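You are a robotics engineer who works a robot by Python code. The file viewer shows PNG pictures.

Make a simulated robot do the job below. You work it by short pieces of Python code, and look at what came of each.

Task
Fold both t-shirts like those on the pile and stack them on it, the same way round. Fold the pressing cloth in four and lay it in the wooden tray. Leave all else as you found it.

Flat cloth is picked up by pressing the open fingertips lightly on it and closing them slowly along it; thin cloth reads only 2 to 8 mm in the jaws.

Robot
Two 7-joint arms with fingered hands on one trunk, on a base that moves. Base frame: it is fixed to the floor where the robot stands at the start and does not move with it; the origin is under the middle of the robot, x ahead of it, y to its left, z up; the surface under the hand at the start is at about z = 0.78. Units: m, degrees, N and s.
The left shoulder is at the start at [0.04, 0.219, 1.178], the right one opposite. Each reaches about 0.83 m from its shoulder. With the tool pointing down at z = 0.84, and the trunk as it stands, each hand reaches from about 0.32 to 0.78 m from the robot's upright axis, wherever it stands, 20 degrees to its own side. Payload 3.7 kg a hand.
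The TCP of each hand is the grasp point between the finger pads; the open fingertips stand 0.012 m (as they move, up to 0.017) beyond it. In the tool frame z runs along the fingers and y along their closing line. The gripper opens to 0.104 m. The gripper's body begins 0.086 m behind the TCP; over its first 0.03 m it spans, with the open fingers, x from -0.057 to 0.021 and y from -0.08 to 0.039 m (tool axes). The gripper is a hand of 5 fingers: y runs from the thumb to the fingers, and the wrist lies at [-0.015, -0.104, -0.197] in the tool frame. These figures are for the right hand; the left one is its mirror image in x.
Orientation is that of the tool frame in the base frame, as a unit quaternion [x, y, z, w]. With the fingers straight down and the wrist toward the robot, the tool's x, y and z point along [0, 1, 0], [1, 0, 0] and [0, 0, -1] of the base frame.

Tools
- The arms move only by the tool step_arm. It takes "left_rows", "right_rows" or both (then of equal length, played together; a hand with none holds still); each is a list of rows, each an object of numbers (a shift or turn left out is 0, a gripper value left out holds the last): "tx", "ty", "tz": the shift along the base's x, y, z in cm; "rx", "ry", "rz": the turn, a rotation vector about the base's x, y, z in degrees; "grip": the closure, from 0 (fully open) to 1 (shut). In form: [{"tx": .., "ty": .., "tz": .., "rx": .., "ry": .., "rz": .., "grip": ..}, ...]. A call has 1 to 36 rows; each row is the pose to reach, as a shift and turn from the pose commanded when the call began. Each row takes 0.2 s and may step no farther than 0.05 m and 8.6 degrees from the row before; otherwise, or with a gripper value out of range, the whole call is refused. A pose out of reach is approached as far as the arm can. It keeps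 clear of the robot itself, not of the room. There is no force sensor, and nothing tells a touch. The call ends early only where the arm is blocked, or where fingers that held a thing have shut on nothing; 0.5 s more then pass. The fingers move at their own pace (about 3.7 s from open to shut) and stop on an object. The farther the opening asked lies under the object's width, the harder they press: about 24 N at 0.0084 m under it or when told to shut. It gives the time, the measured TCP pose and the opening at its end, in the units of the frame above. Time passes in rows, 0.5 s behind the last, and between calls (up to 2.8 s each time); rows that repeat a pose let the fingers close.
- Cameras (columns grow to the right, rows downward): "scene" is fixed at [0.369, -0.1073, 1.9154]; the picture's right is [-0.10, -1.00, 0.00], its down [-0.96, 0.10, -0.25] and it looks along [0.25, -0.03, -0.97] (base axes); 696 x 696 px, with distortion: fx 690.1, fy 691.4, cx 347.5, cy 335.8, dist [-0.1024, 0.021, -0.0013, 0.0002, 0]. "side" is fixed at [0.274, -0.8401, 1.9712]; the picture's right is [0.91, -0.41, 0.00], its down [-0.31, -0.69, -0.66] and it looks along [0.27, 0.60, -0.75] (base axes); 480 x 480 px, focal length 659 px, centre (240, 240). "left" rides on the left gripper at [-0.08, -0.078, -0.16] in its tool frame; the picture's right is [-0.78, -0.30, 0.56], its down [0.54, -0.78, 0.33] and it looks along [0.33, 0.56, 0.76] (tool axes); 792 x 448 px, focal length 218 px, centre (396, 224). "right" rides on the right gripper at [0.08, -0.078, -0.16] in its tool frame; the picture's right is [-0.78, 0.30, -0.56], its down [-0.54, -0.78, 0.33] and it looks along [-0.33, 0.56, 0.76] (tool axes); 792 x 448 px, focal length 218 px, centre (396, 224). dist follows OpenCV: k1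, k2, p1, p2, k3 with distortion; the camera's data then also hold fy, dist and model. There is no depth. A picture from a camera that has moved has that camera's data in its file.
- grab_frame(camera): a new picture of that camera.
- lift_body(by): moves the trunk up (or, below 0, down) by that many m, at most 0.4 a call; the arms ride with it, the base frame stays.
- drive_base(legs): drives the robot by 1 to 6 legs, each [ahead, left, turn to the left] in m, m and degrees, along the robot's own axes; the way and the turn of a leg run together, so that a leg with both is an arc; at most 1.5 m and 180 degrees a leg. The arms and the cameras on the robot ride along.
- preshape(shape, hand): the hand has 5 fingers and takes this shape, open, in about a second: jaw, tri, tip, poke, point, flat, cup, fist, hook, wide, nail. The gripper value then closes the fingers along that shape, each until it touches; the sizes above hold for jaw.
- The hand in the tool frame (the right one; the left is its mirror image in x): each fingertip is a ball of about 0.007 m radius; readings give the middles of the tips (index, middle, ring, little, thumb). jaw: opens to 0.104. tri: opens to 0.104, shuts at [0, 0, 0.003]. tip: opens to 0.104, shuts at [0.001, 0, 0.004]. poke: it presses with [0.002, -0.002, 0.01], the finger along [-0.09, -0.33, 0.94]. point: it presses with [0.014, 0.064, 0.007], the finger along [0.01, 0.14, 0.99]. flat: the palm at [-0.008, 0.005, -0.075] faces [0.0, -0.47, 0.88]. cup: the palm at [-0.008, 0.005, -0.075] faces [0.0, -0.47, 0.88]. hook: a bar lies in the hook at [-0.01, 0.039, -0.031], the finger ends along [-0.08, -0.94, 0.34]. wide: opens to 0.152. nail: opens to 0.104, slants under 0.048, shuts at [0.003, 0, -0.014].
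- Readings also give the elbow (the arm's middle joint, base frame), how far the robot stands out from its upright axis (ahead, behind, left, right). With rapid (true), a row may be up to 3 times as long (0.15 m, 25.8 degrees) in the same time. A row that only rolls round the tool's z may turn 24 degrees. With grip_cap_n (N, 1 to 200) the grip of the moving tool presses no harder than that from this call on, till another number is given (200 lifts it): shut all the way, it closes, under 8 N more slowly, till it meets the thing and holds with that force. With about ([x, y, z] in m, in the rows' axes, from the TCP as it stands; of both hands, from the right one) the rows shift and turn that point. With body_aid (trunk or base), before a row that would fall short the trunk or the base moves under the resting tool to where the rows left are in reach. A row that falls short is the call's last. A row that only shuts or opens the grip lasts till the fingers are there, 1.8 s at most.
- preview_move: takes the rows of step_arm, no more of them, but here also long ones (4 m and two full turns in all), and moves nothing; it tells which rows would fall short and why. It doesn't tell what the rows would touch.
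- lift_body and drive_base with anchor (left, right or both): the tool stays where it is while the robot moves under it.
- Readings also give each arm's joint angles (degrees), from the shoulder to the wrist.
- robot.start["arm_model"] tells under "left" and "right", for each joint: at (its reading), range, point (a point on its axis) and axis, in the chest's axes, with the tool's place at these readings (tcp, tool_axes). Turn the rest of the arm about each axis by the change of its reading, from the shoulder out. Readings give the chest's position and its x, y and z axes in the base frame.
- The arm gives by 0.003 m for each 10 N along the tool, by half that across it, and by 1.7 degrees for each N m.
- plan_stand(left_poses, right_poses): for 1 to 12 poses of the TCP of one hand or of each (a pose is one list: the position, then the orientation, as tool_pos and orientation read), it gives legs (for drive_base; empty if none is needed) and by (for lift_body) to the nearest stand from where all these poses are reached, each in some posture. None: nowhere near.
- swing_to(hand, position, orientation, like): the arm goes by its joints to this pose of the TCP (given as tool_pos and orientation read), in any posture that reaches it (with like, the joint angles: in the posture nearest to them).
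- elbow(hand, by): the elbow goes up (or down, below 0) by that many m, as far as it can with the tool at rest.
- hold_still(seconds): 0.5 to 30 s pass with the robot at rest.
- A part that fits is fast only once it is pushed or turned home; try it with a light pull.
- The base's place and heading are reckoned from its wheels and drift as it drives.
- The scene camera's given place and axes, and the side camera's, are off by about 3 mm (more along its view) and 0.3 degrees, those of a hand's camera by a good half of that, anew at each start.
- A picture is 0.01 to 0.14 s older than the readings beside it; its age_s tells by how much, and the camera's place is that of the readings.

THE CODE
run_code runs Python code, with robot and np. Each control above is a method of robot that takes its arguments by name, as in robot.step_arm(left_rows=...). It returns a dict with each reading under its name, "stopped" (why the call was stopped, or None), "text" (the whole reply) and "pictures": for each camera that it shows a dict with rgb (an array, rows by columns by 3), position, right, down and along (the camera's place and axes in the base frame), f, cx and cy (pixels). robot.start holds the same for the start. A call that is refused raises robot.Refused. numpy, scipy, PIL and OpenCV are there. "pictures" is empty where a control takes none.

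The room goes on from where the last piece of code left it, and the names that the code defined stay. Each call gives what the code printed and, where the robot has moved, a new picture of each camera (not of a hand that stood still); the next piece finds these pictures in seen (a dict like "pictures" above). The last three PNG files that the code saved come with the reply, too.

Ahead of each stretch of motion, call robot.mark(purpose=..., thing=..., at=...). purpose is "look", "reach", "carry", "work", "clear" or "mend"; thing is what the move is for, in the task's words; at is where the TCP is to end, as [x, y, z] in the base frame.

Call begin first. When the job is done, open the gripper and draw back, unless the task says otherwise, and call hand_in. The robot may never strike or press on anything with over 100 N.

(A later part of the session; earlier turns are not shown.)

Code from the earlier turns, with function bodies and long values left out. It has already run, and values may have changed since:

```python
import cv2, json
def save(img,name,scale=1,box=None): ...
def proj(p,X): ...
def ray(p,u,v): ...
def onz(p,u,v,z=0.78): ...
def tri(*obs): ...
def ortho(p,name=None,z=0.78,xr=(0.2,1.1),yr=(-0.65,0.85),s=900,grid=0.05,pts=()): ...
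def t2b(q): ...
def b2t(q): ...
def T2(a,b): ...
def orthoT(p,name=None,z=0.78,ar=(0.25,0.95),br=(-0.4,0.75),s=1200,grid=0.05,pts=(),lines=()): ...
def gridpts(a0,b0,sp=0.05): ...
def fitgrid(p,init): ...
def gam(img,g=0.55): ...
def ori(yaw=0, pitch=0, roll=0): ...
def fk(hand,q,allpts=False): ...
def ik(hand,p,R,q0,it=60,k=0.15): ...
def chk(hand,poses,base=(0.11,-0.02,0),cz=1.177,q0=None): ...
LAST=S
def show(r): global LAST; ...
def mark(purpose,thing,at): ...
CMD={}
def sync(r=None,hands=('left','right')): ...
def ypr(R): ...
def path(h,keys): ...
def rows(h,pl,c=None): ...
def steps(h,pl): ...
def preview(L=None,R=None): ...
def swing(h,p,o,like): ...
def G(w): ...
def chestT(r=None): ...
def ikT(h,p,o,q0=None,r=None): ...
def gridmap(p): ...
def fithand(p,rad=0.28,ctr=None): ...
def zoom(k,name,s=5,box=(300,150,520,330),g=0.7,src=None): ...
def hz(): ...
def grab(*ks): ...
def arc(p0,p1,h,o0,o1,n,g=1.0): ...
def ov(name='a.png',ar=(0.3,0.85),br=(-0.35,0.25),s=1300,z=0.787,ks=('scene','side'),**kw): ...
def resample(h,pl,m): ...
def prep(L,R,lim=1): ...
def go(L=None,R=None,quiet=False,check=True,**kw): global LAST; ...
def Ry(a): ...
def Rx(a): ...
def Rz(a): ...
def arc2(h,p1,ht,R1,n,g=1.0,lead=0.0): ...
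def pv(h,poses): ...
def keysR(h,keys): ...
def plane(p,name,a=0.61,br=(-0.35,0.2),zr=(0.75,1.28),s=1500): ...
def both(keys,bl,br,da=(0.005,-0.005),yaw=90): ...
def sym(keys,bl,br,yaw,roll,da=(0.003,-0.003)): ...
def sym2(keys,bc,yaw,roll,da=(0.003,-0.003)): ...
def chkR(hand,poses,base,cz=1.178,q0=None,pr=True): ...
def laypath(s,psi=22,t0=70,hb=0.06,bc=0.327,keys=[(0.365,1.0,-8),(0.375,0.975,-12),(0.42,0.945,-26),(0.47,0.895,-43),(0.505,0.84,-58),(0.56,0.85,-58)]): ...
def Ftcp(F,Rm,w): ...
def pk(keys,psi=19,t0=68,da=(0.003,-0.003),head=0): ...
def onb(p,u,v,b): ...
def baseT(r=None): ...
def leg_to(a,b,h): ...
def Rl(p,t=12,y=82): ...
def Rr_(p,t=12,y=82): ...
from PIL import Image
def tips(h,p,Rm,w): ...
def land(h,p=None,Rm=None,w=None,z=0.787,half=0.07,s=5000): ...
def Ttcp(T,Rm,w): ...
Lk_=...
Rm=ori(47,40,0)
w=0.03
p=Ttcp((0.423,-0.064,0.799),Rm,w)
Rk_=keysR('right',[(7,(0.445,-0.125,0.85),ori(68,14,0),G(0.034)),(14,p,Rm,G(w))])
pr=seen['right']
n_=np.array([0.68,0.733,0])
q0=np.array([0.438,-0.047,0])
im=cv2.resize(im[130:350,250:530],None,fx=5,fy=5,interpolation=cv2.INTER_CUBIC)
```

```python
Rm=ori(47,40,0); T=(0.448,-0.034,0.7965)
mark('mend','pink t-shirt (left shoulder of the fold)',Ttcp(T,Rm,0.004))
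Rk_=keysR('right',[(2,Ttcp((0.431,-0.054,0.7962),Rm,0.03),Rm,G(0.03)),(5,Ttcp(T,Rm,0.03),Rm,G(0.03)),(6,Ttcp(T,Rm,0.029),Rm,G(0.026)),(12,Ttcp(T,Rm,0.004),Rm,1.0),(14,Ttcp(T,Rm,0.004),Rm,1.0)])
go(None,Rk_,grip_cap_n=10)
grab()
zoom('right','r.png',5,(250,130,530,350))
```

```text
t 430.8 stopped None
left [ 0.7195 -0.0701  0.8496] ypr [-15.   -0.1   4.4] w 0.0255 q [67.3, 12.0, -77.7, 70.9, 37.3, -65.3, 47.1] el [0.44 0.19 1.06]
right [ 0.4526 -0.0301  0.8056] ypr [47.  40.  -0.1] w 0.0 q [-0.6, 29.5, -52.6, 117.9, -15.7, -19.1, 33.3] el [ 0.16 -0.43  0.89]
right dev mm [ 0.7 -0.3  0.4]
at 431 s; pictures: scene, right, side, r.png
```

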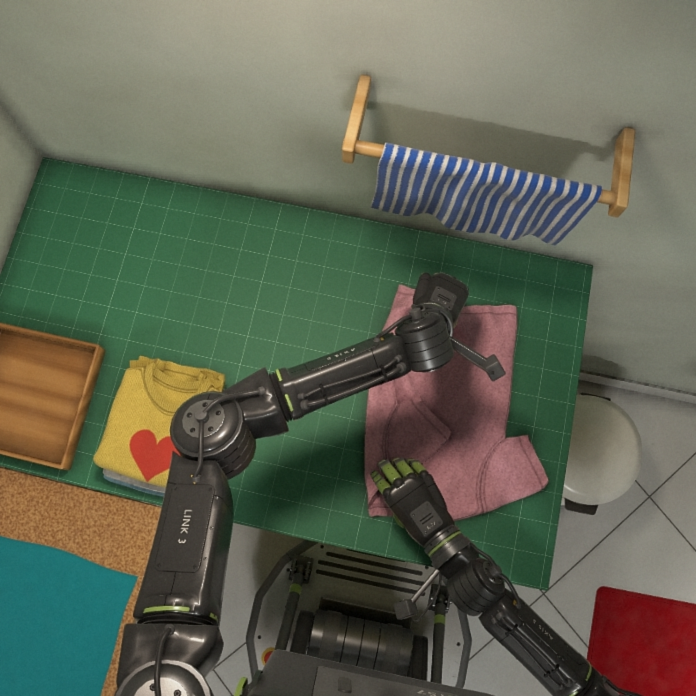

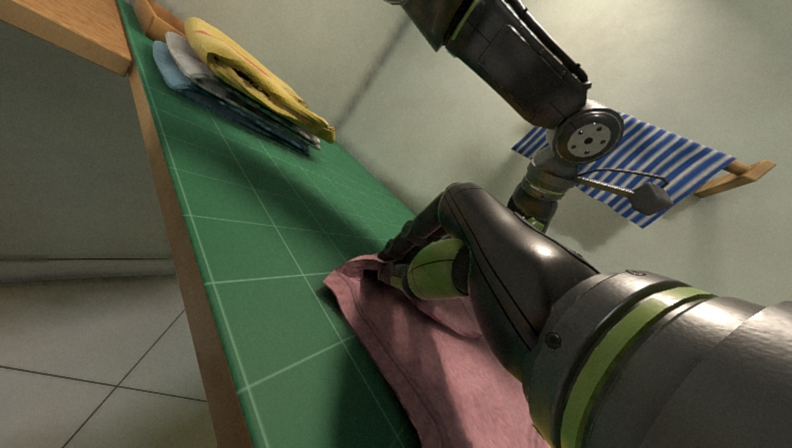

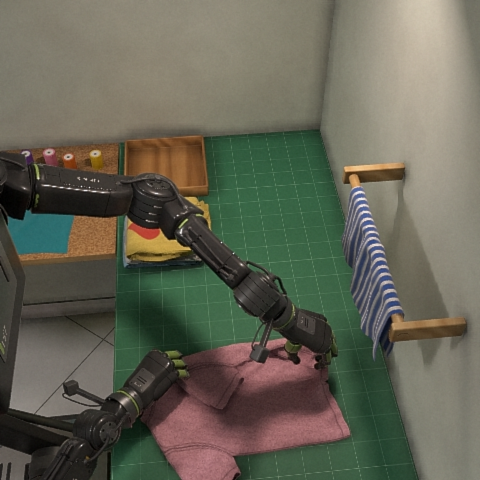

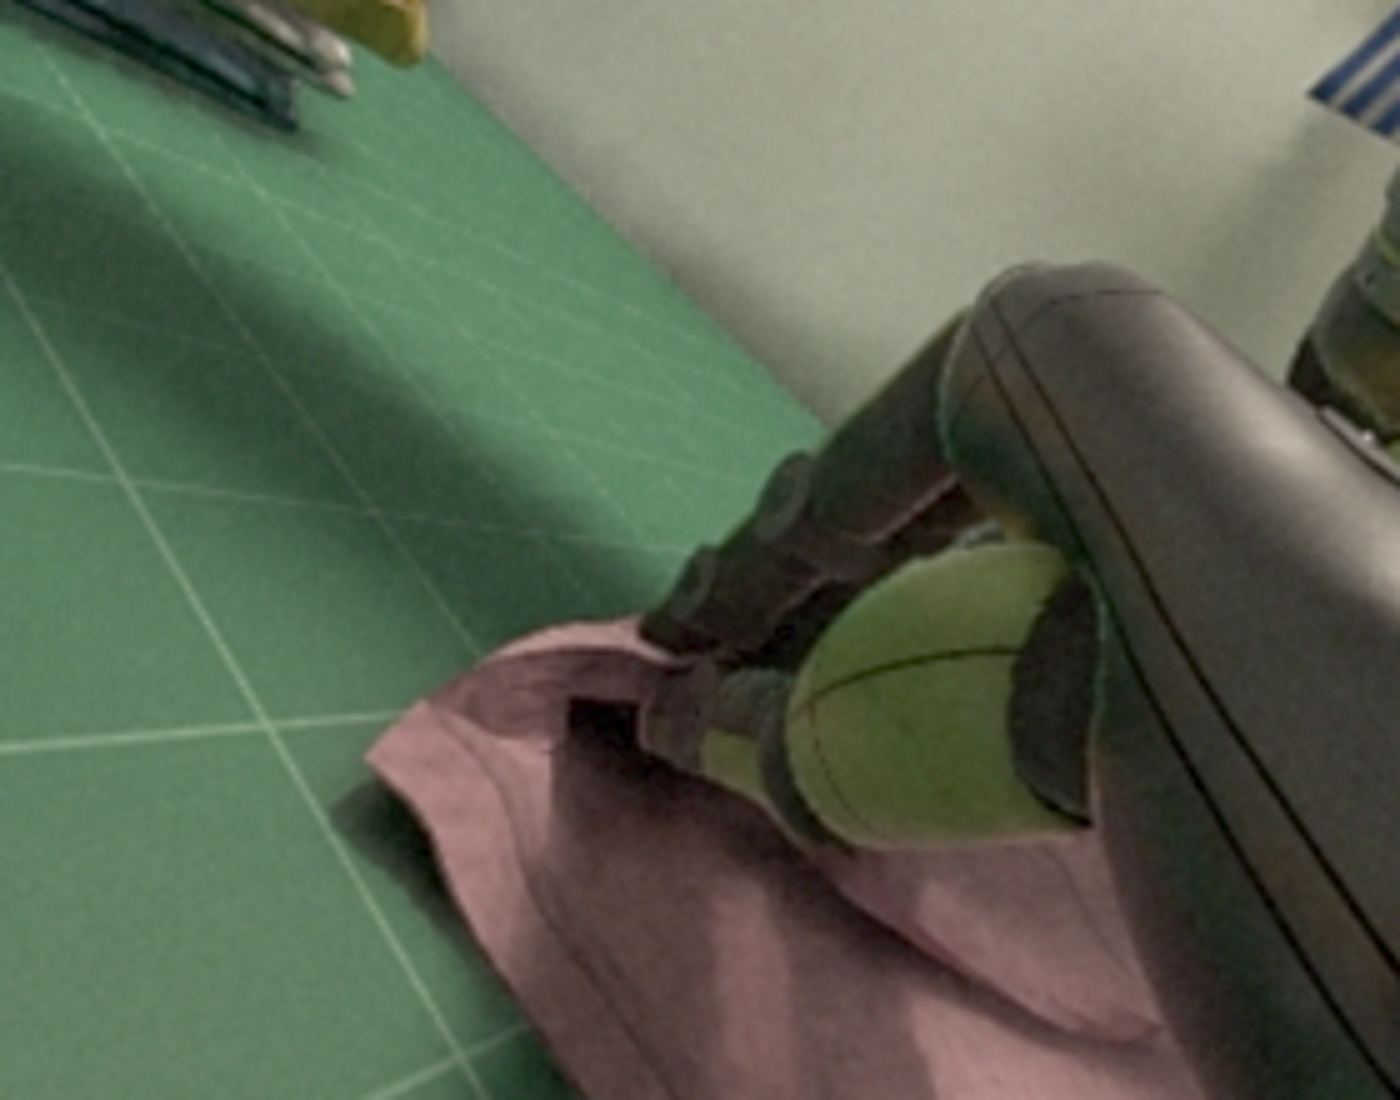

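```python
p=CMD['right']['p']+np.array([-0.021,0.029,0.002])
mark('work','pink t-shirt (square the left fold)',p)
Rk_=keysR('right',[(4,CMD['right']['p']+np.array([-0.012,0.013,0.006]),ori(52,40,0)),(8,p,ori(58,40,0))])
go(None,Rk_,grip_cap_n=10)
grab()
zoom('right','r.png',5,(250,130,530,350))
ov('a.png',ar=(0.33,0.85),br=(-0.33,0.2),s=1500)
```

```text
t 432.8 stopped None
left [ 0.7194 -0.0702  0.8497] ypr [-15.   -0.    4.5] w 0.0255 q [67.3, 12.0, -77.7, 71.0, 37.2, -65.3, 47.2] el [0.44 0.19 1.06]
right [ 0.4312 -0.0014  0.8079] ypr [57.8 40.   0. ] w 0.0 q [10.3, 32.7, -63.6, 116.5, -7.3, -16.1, 31.4] el [ 0.21 -0.45  0.91]
right dev mm [ 0.3 -0.5  0.7]
at 433 s; pictures: scene, right, side, r.png, a.png
```

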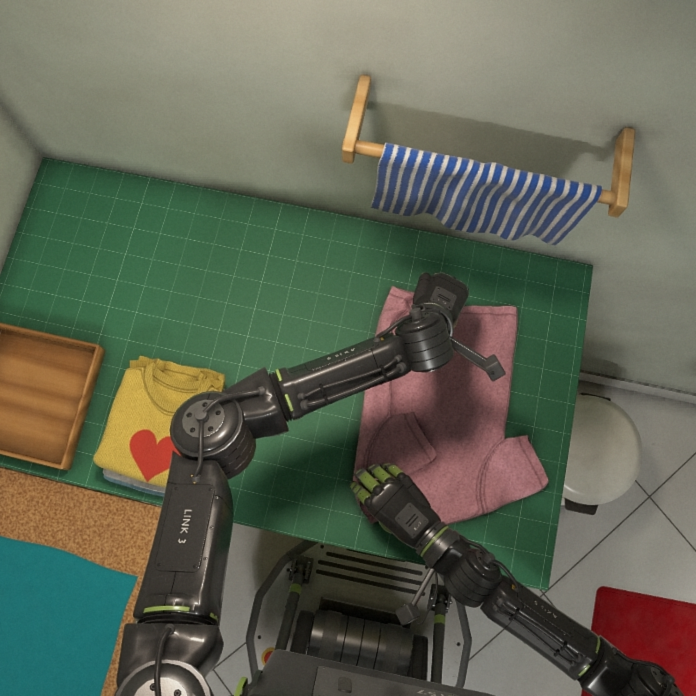

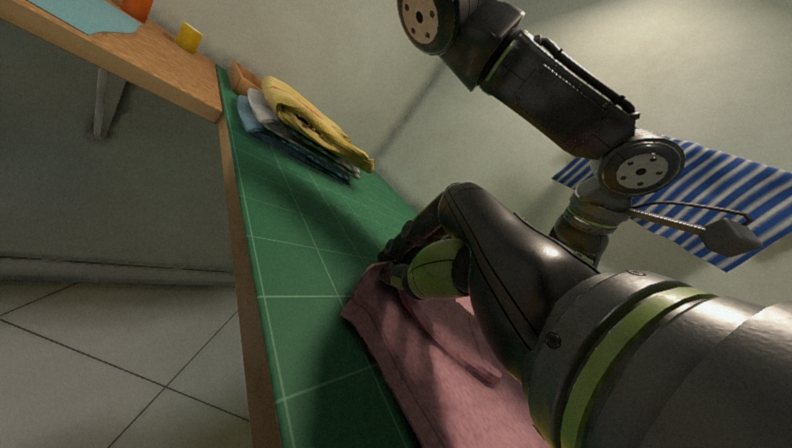

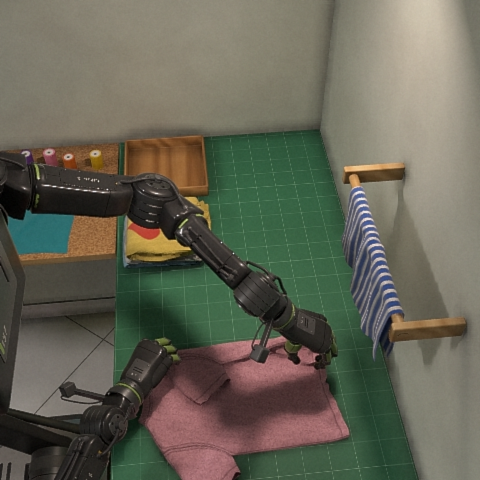

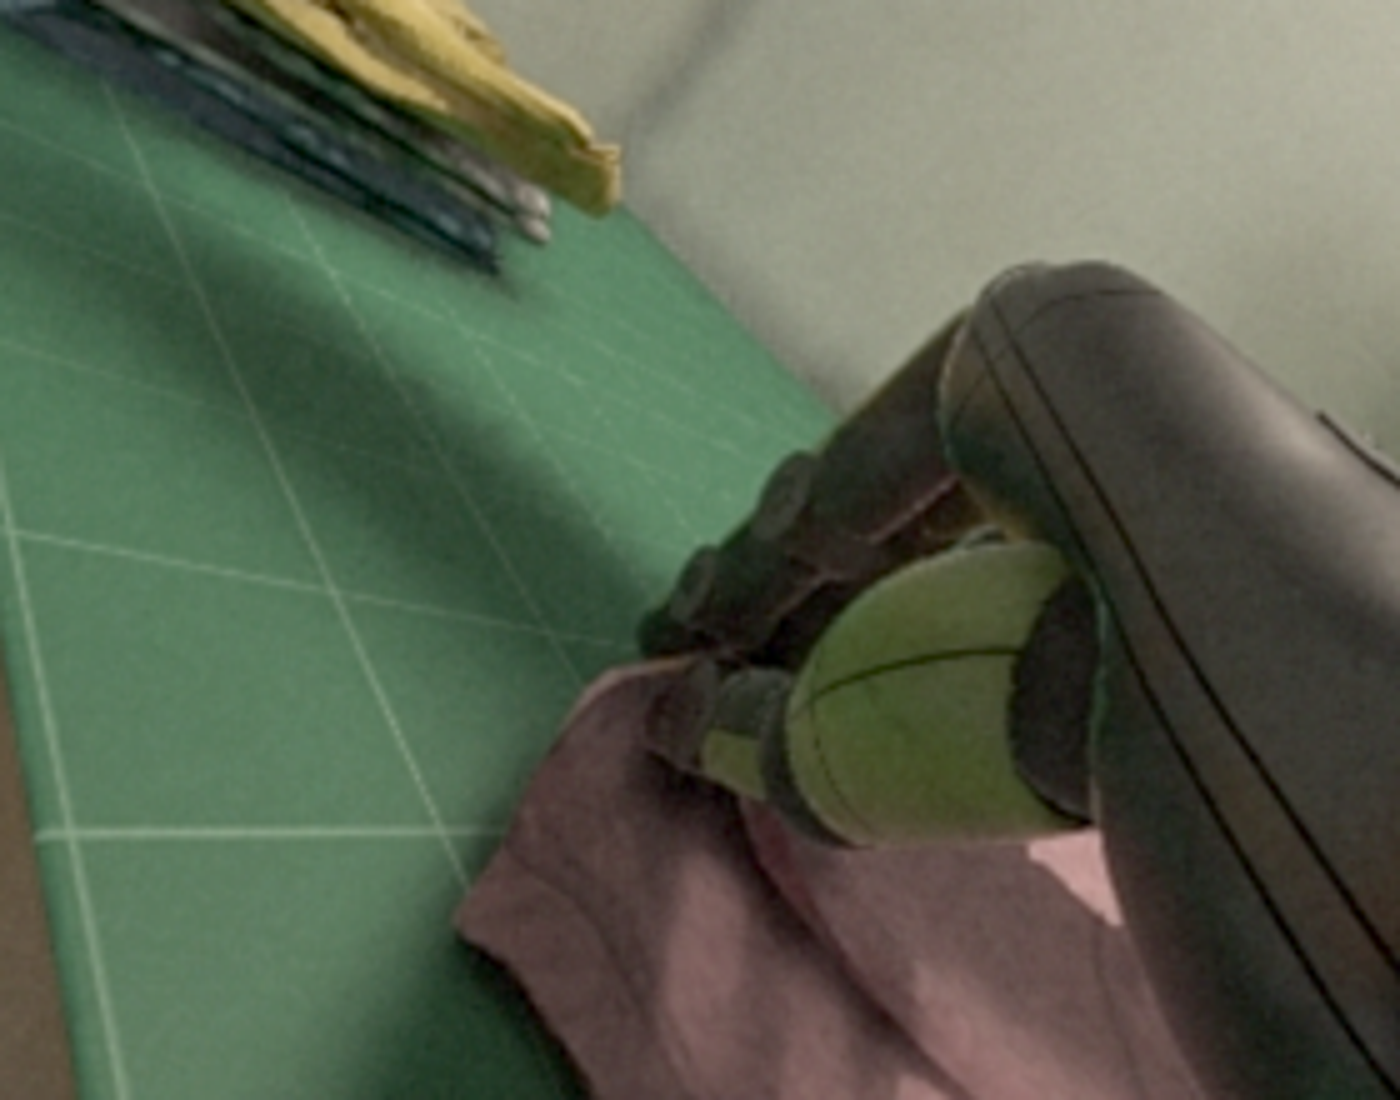

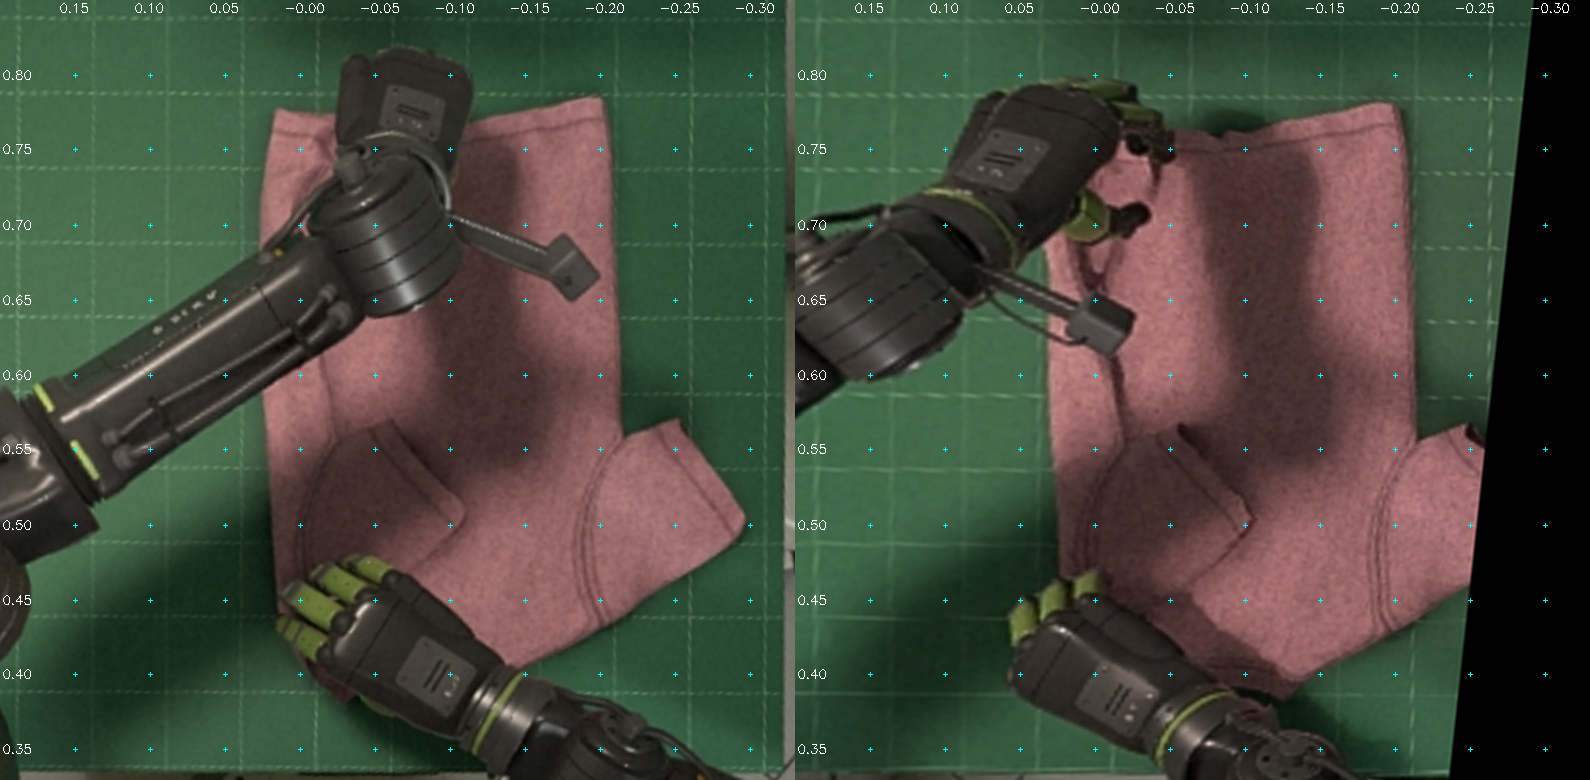

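```python
mark('clear','pink t-shirt',(0.41,-0.06,0.83))
Rm=ori(58,40,0); p=CMD['right']['p']+np.array([0.001,-0.011,-0.002]); T=p+Rm@np.array([0,-0.010,0.003]); d=np.array([np.cos(np.radians(58)),np.sin(np.radians(58)),0])
Rk_=keysR('right',[(3,p,Rm,1.0),(7,Ttcp(T,Rm,0.02),Rm,G(0.02)),(11,Ttcp(T-0.035*d+[0,0,0.002],Rm,0.022),Rm,G(0.022))])
go(None,Rk_,quiet=True,grip_cap_n=10)
mark('reach','pink t-shirt (right sleeve and hem corner)',(0.513,-0.259,0.812))
Rk_=keysR('right',[(4,(0.42,-0.13,0.865),ori(50,28,0),G(0.026)),(10,(0.54,-0.27,0.875),ori(25,10,3),G(0.03)),(16,(0.70,-0.235,0.845),ori(6,2,2),G(0.03)),(20,(0.747,-0.204,0.812),ori(2,0,0),G(0.03))])
Lk_=keysR('left',[(6,(0.64,0.0,0.875),ori(-40,0,0),G(0.03)),(13,(0.52,-0.04,0.865),ori(-80,0,0),G(0.034)),(21,(0.508,-0.2,0.84),ori(-92,1,0),G(0.036)),(25,(0.513,-0.259,0.812),ori(-92,1,0),G(0.036))])
go(Lk_,Rk_)
grab()
ov('a.png',ar=(0.33,0.85),br=(-0.33,0.2),s=1500)
Image.fromarray(np.hstack([land('left'),land('right')])).save('t.png')
```

```text
t 441.2 stopped None
left [ 0.5123 -0.2595  0.8116] ypr [-91.8   1.    0.1] w 0.0351 q [62.8, 0.0, -85.4, 74.6, 76.1, -51.0, -22.6] el [0.43 0.13 1.03]
right [ 0.747  -0.2049  0.8118] ypr [ 2.2 -0.   0. ] w 0.03 q [54.5, 21.1, -58.5, 69.7, 30.0, -63.2, 41.3] el [ 0.4  -0.39  1.01]
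left dev mm [-0.7 -0.5 -0.4]
right dev mm [-0.  -0.9 -0.2]
left [[0.506, -0.284, 0.808], [0.523, -0.284, 0.808], [0.539, -0.285, 0.812], [0.514, -0.233, 0.809]]
right [[0.769, -0.197, 0.808], [0.769, -0.214, 0.808], [0.77, -0.23, 0.812], [0.724, -0.205, 0.809]]
at 441 s; pictures: scene, right, left, side, a.png, t.png
```

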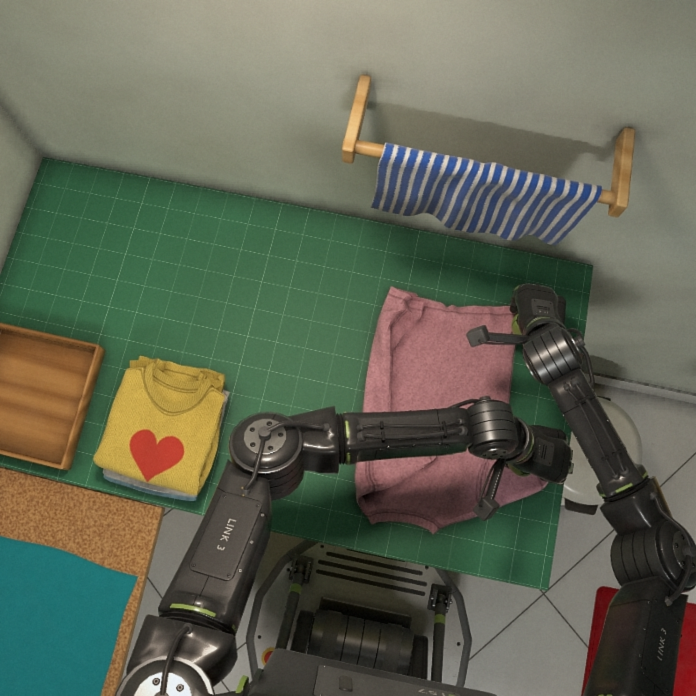

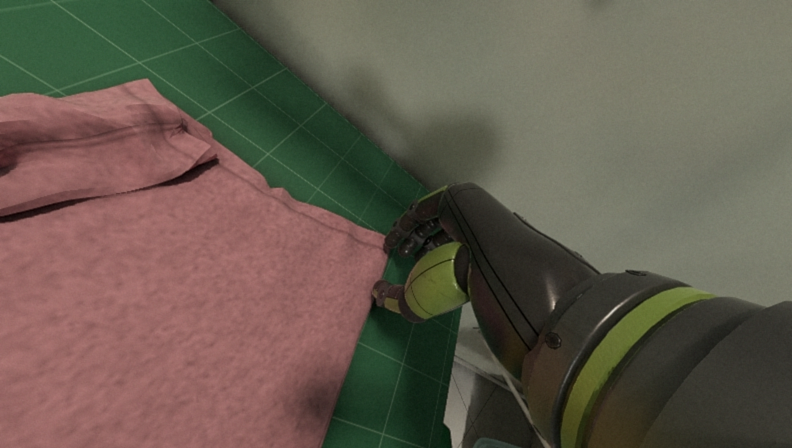

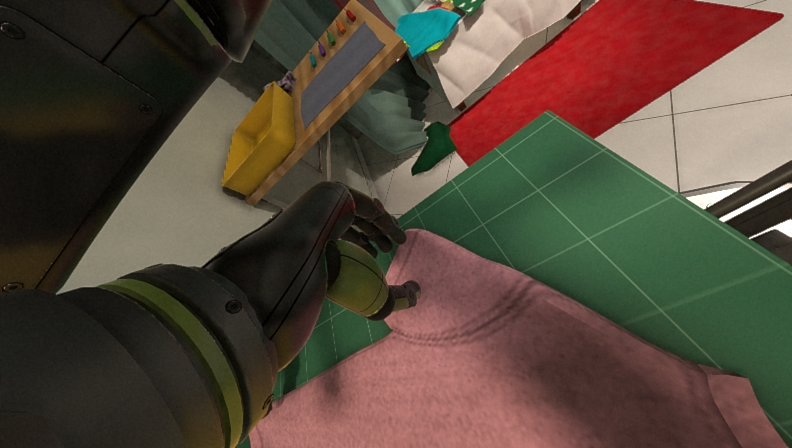

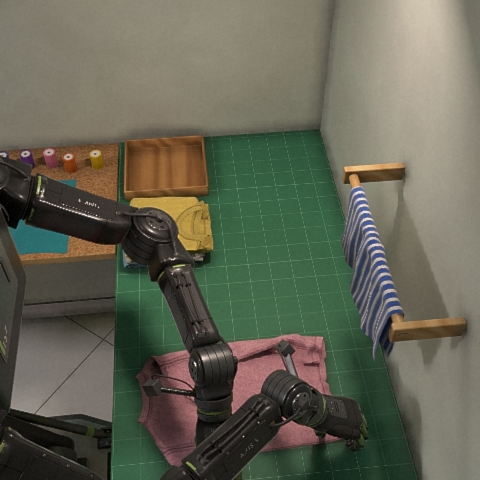

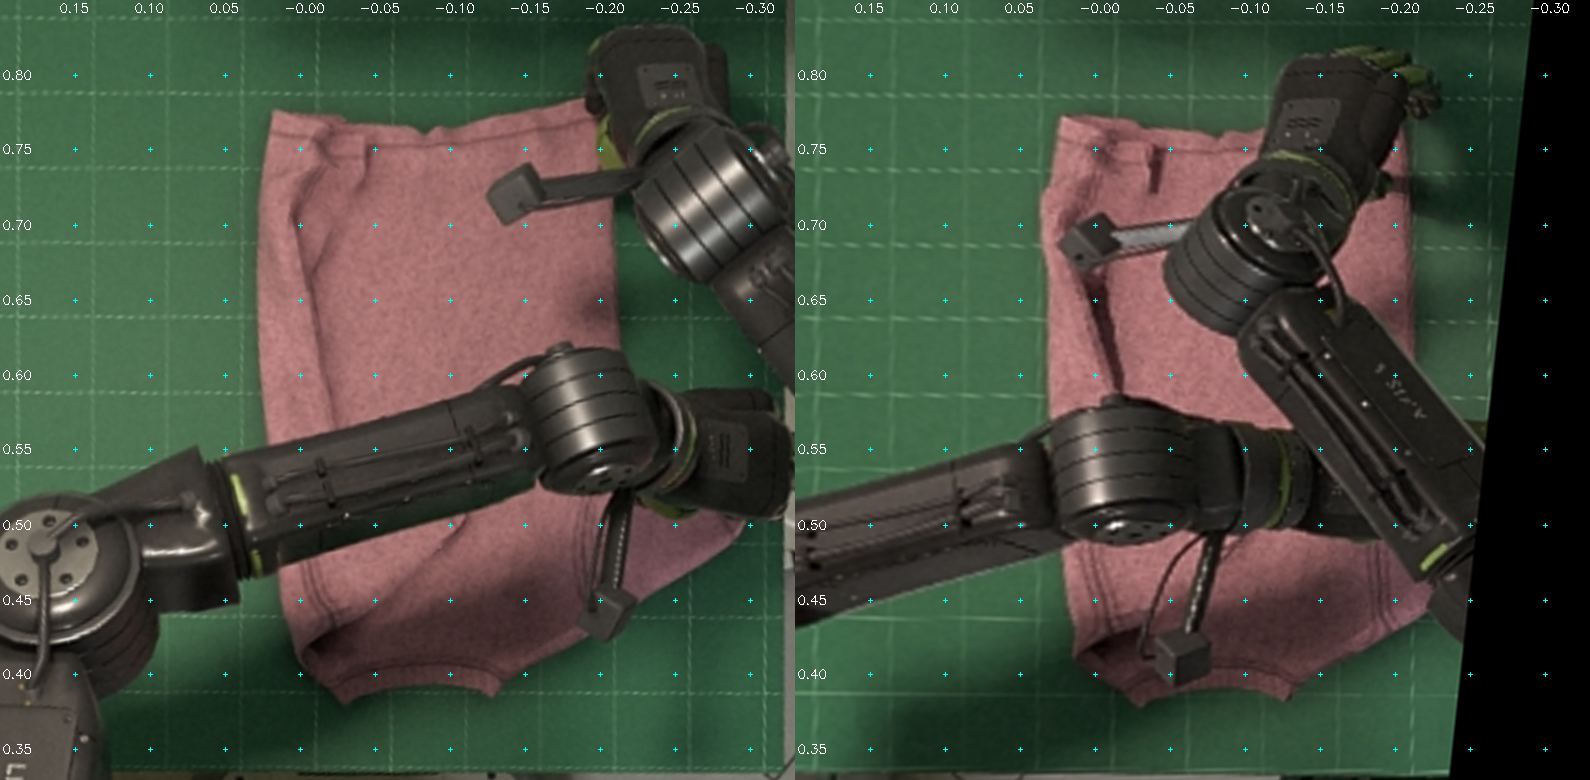

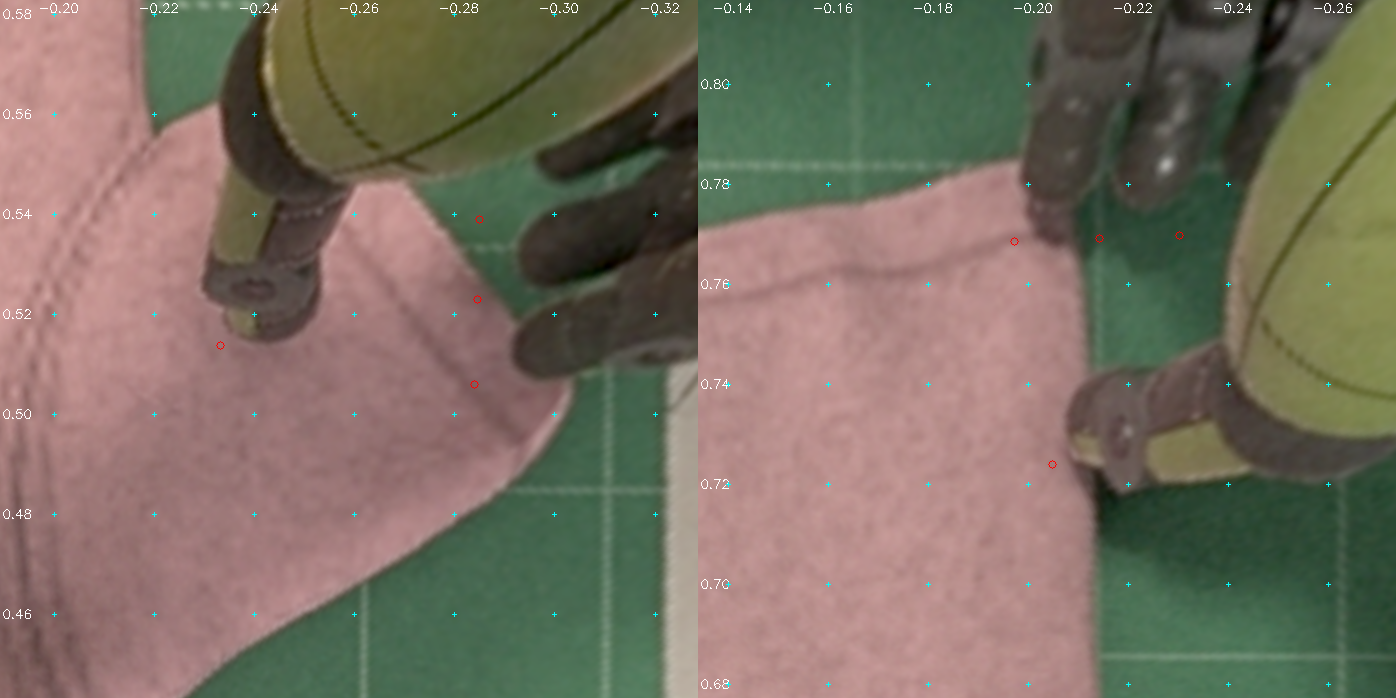

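```python
mark('reach','pink t-shirt (right sleeve and hem corner)',(0.511,-0.25,0.7925))
Lk_=keysR('left',[(3,(0.511,-0.262,0.7925),ori(-92,1,0),G(0.036)),(4,(0.511,-0.262,0.792),ori(-92,1,0),G(0.036)),(12,(0.511,-0.249,0.7922),ori(-92,-1,0),1.0),(14,(0.511,-0.249,0.7922),ori(-92,-1,0),1.0)])
Rk_=keysR('right',[(3,(0.751,-0.2055,0.7935),ori(1,0,-1),G(0.03)),(4,(0.751,-0.2055,0.793),ori(1,0,-1),G(0.03)),(12,(0.74,-0.2055,0.793),ori(1,0,-1),1.0),(14,(0.74,-0.2055,0.793),ori(1,0,-1),1.0)])
go(Lk_,Rk_,grip_cap_n=10)
grab()
hz()
```

```text
t 444.4 stopped None
left [ 0.5105 -0.2515  0.7943] ypr [-92.2  -0.5   0. ] w 0.012 q [62.5, 0.2, -87.6, 73.6, 76.6, -50.0, -23.6] el [0.43 0.13 1.03]
right [ 0.7407 -0.2061  0.7948] ypr [ 0.9  0.1 -1.1] w 0.0111 q [52.7, 20.7, -59.0, 69.5, 26.9, -62.7, 43.6] el [ 0.4  -0.39  1.  ]
left dev mm [-0.5 -2.5  2.1]
right dev mm [ 0.7 -0.6  1.8]
at 444 s; pictures: scene, right, left, side, h.png
```

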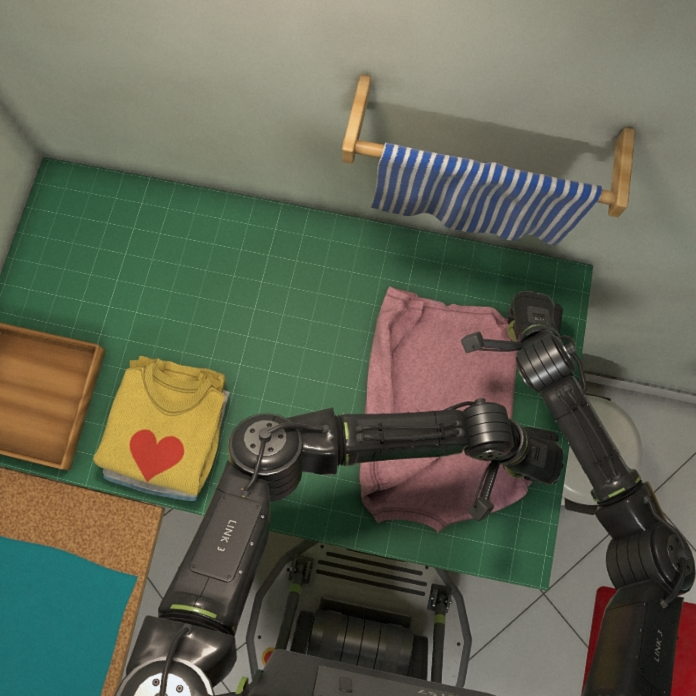

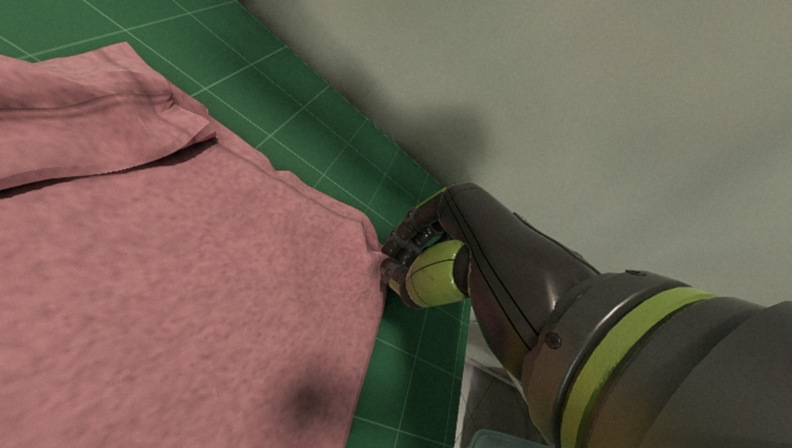

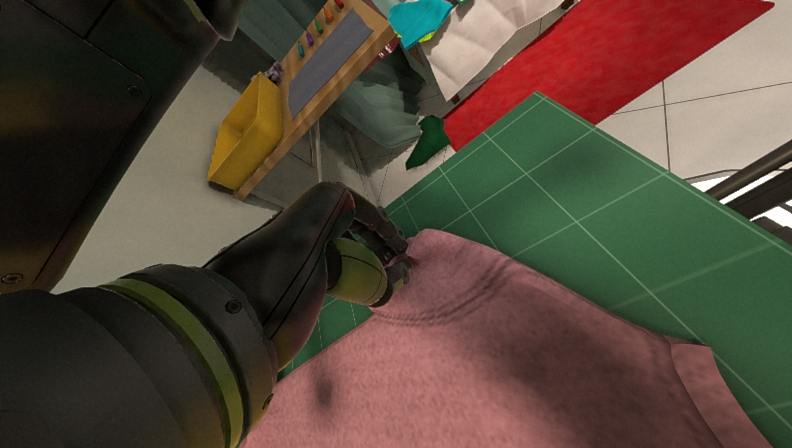

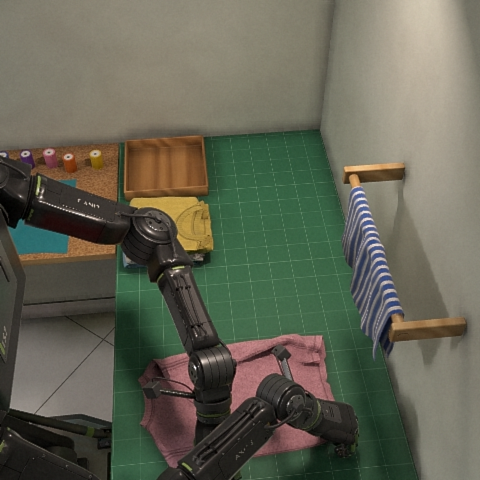

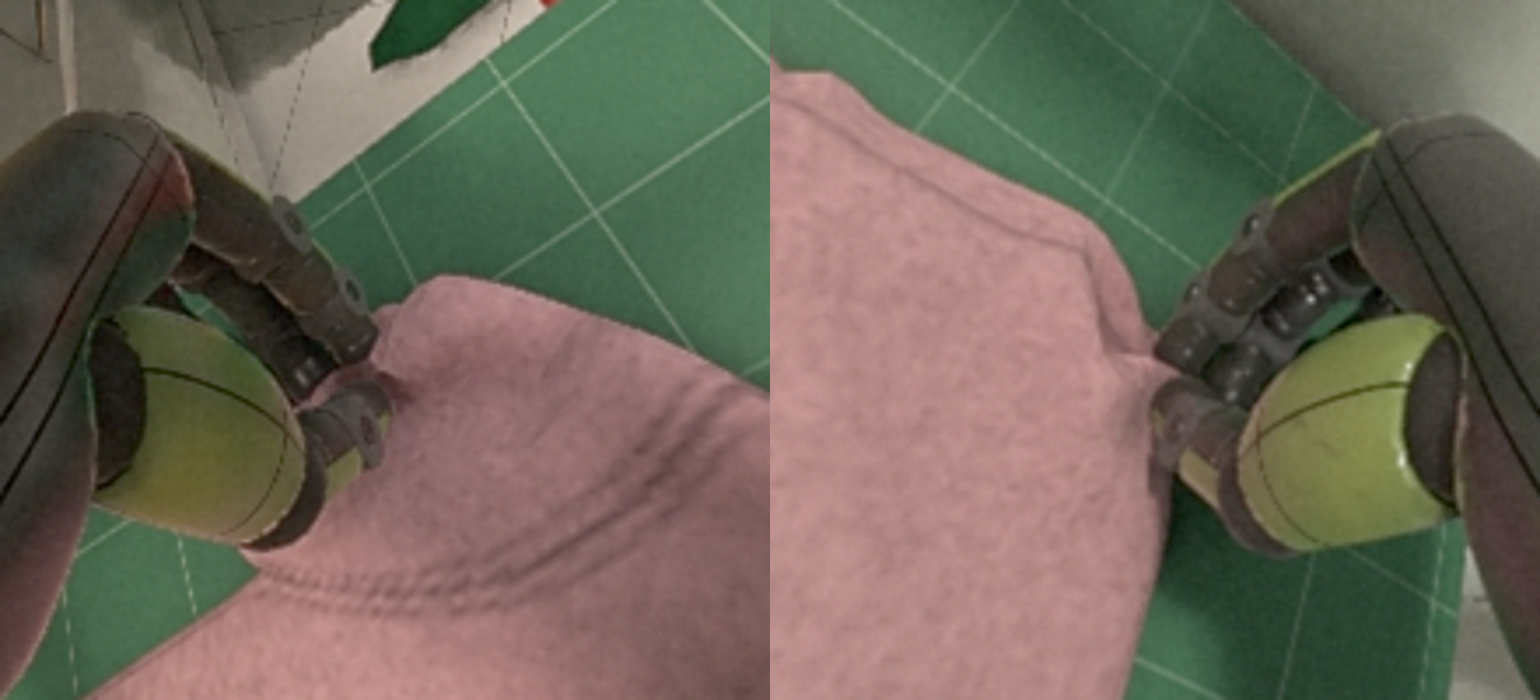

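```python
ov('a.png',ar=(0.33,0.85),br=(-0.33,0.2),s=1500)
def segd(p1,q1,p2,q2):
    t=np.linspace(0,1,21)[:,None]; A=p1+(q1-p1)*t; B=p2+(q2-p2)*t
    return np.linalg.norm(A[:,None]-B[None],axis=2).min()
def caps(h,p,Rm,q,base):
    s=1 if h=='right' else -1; Rb=Rz(base[2]); c=np.array([base[0],base[1],1.178])
    el=Rb@fk(h,q,True)[2][3]+c; W=p+Rm@np.array([-s*0.015,-0.104,-0.197]); K=p+Rm@np.array([-s*0.018,0.0,-0.08]); C=p+Rm@np.array([s*0.08,-0.078,-0.16])
    return [('fore',el,W,0.048),('hand',W,K,0.042),('fing',K,p,0.03),('cam',W,C,0.022)]
def clear(Lp,Rp,base=None):
    base=base or baseT(); ql=chkR('left',[(x[0],x[1]) for x in Lp],base,pr=False); qr=chkR('right',[(x[0],x[1]) for x in Rp],base,pr=False)
    for i in range(max(len(Lp),len(Rp))):
        a=min(i,len(Lp)-1); b=min(i,len(Rp)-1)
        d=min((segd(x[1],x[2],y[1],y[2])-x[3]-y[3],x[0],y[0]) for x in caps('left',Lp[a][0],Lp[a][1],ql[a][0],base) for y in caps('right',Rp[b][0],Rp[b][1],qr[b][0],base))
        print(i,'%.3f'%d[0],d[1:], 'err %.3f %.3f'%(ql[a][1],qr[b][1]),end=' | ')
La=arc2('left',(0.511,-0.096,0.814),0.04,ori(-92,22,0),15)
Ra=keysR('right',[(4,(0.741,-0.2,0.812),ori(1,0,-5)),(8,(0.742,-0.166,0.836),ori(2,0,-17)),(12,(0.742,-0.128,0.826),ori(2,0,-30)),(15,(0.742,-0.114,0.808),ori(2,0,-36))])
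clear(La,Ra)
```

```text
0 0.009 ('hand', 'fore') err 0.000 0.000 | 1 0.011 ('hand', 'fore') err 0.000 0.000 | 2 0.013 ('hand', 'fore') err 0.000 0.000 | 3 0.017 ('hand', 'fore') err 0.000 0.000 | 4 0.021 ('hand', 'fore') err 0.000 0.000 | 5 0.025 ('hand', 'fore') err 0.000 0.000 | 6 0.029 ('hand', 'fore') err 0.000 0.000 | 7 0.031 ('hand', 'fore') err 0.000 0.000 | 8 0.032 ('hand', 'fore') err 0.000 0.000 | 9 0.031 ('hand', 'fore') err 0.000 0.000 | 10 0.028 ('hand', 'fore') err 0.000 0.000 | 11 0.027 ('hand', 'fore') err 0.000 0.000 | 12 0.022 ('hand', 'fore') err 0.000 0.000 | 13 0.016 ('hand', 'fore') err 0.000 0.000 | 14 0.015 ('hand', 'fore') err 0.000 0.000 |
at 444 s; pictures: a.png
```

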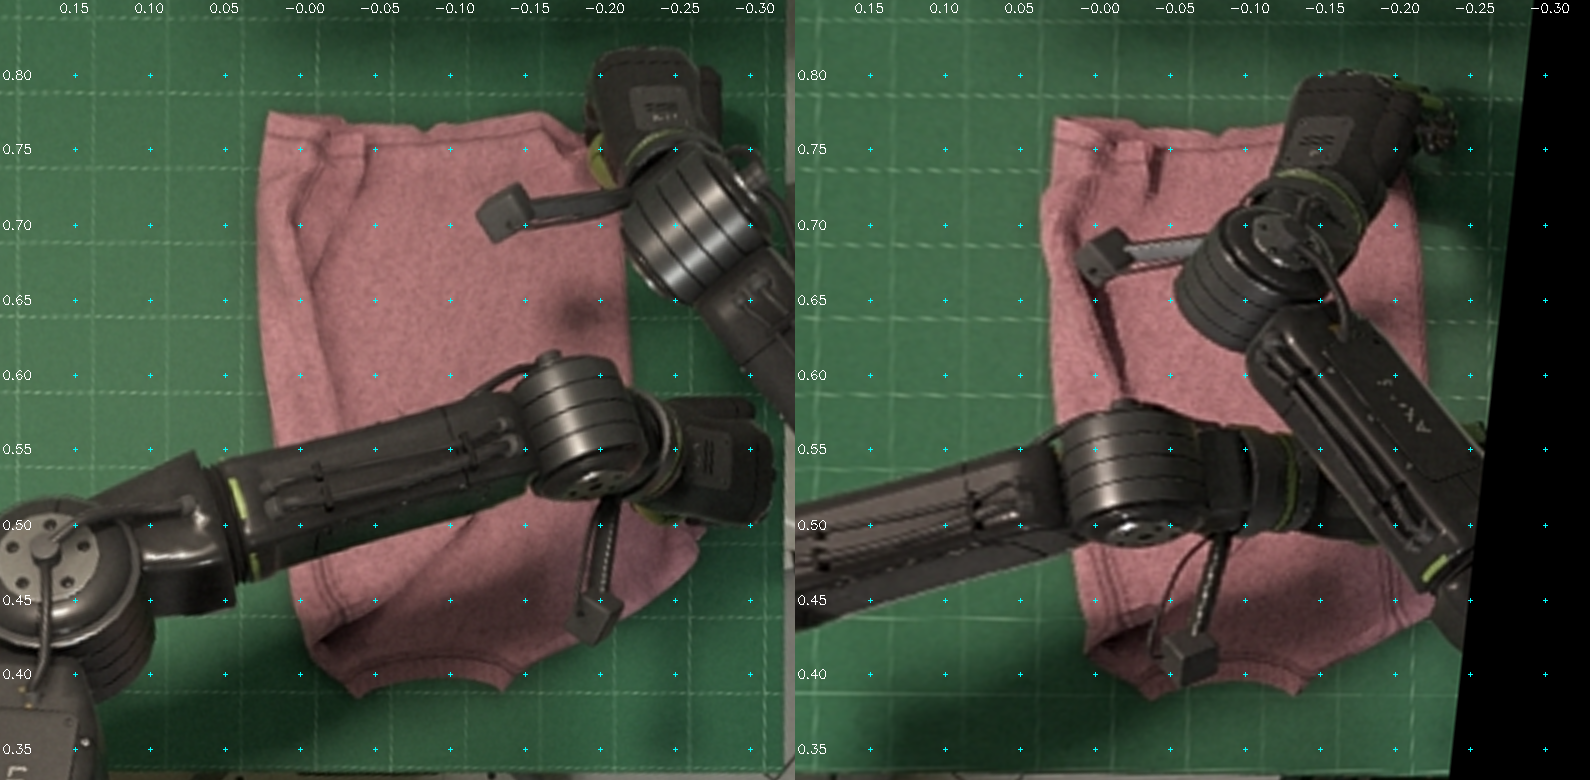

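```python
mark('work','pink t-shirt (fold right side)',(0.509,-0.098,0.814))
La=arc2('left',(0.506,-0.098,0.814),0.04,ori(-92,22,0),15)
Ra=keysR('right',[(4,(0.741,-0.2,0.812),ori(1,0,-5)),(8,(0.741,-0.166,0.836),ori(2,0,-17)),(12,(0.74,-0.128,0.826),ori(2,0,-30)),(15,(0.739,-0.114,0.808),ori(2,0,-36))])
go(La,Ra,grip_cap_n=10)
grab()
ov('a.png',ar=(0.33,0.85),br=(-0.33,0.2),s=1500)
hz()
```

```text
t 448.3 stopped None
left [ 0.5062 -0.0981  0.8142] ypr [-92.1  21.9   0.1] w 0.0013 q [46.5, 33.9, -71.4, 95.5, 100.9, -42.2, -58.0] el [0.35 0.31 0.99]
right [ 0.7397 -0.1141  0.8074] ypr [  2.1   0.1 -36.3] w 0.0084 q [64.4, -10.1, -81.9, 38.2, 13.2, -78.3, 45.9] el [ 0.43 -0.22  1.05]
left dev mm [ 0.2 -0.1  0.2]
right dev mm [ 0.7 -0.1 -0.6]
at 448 s; pictures: scene, right, left, side, a.png, h.png
```

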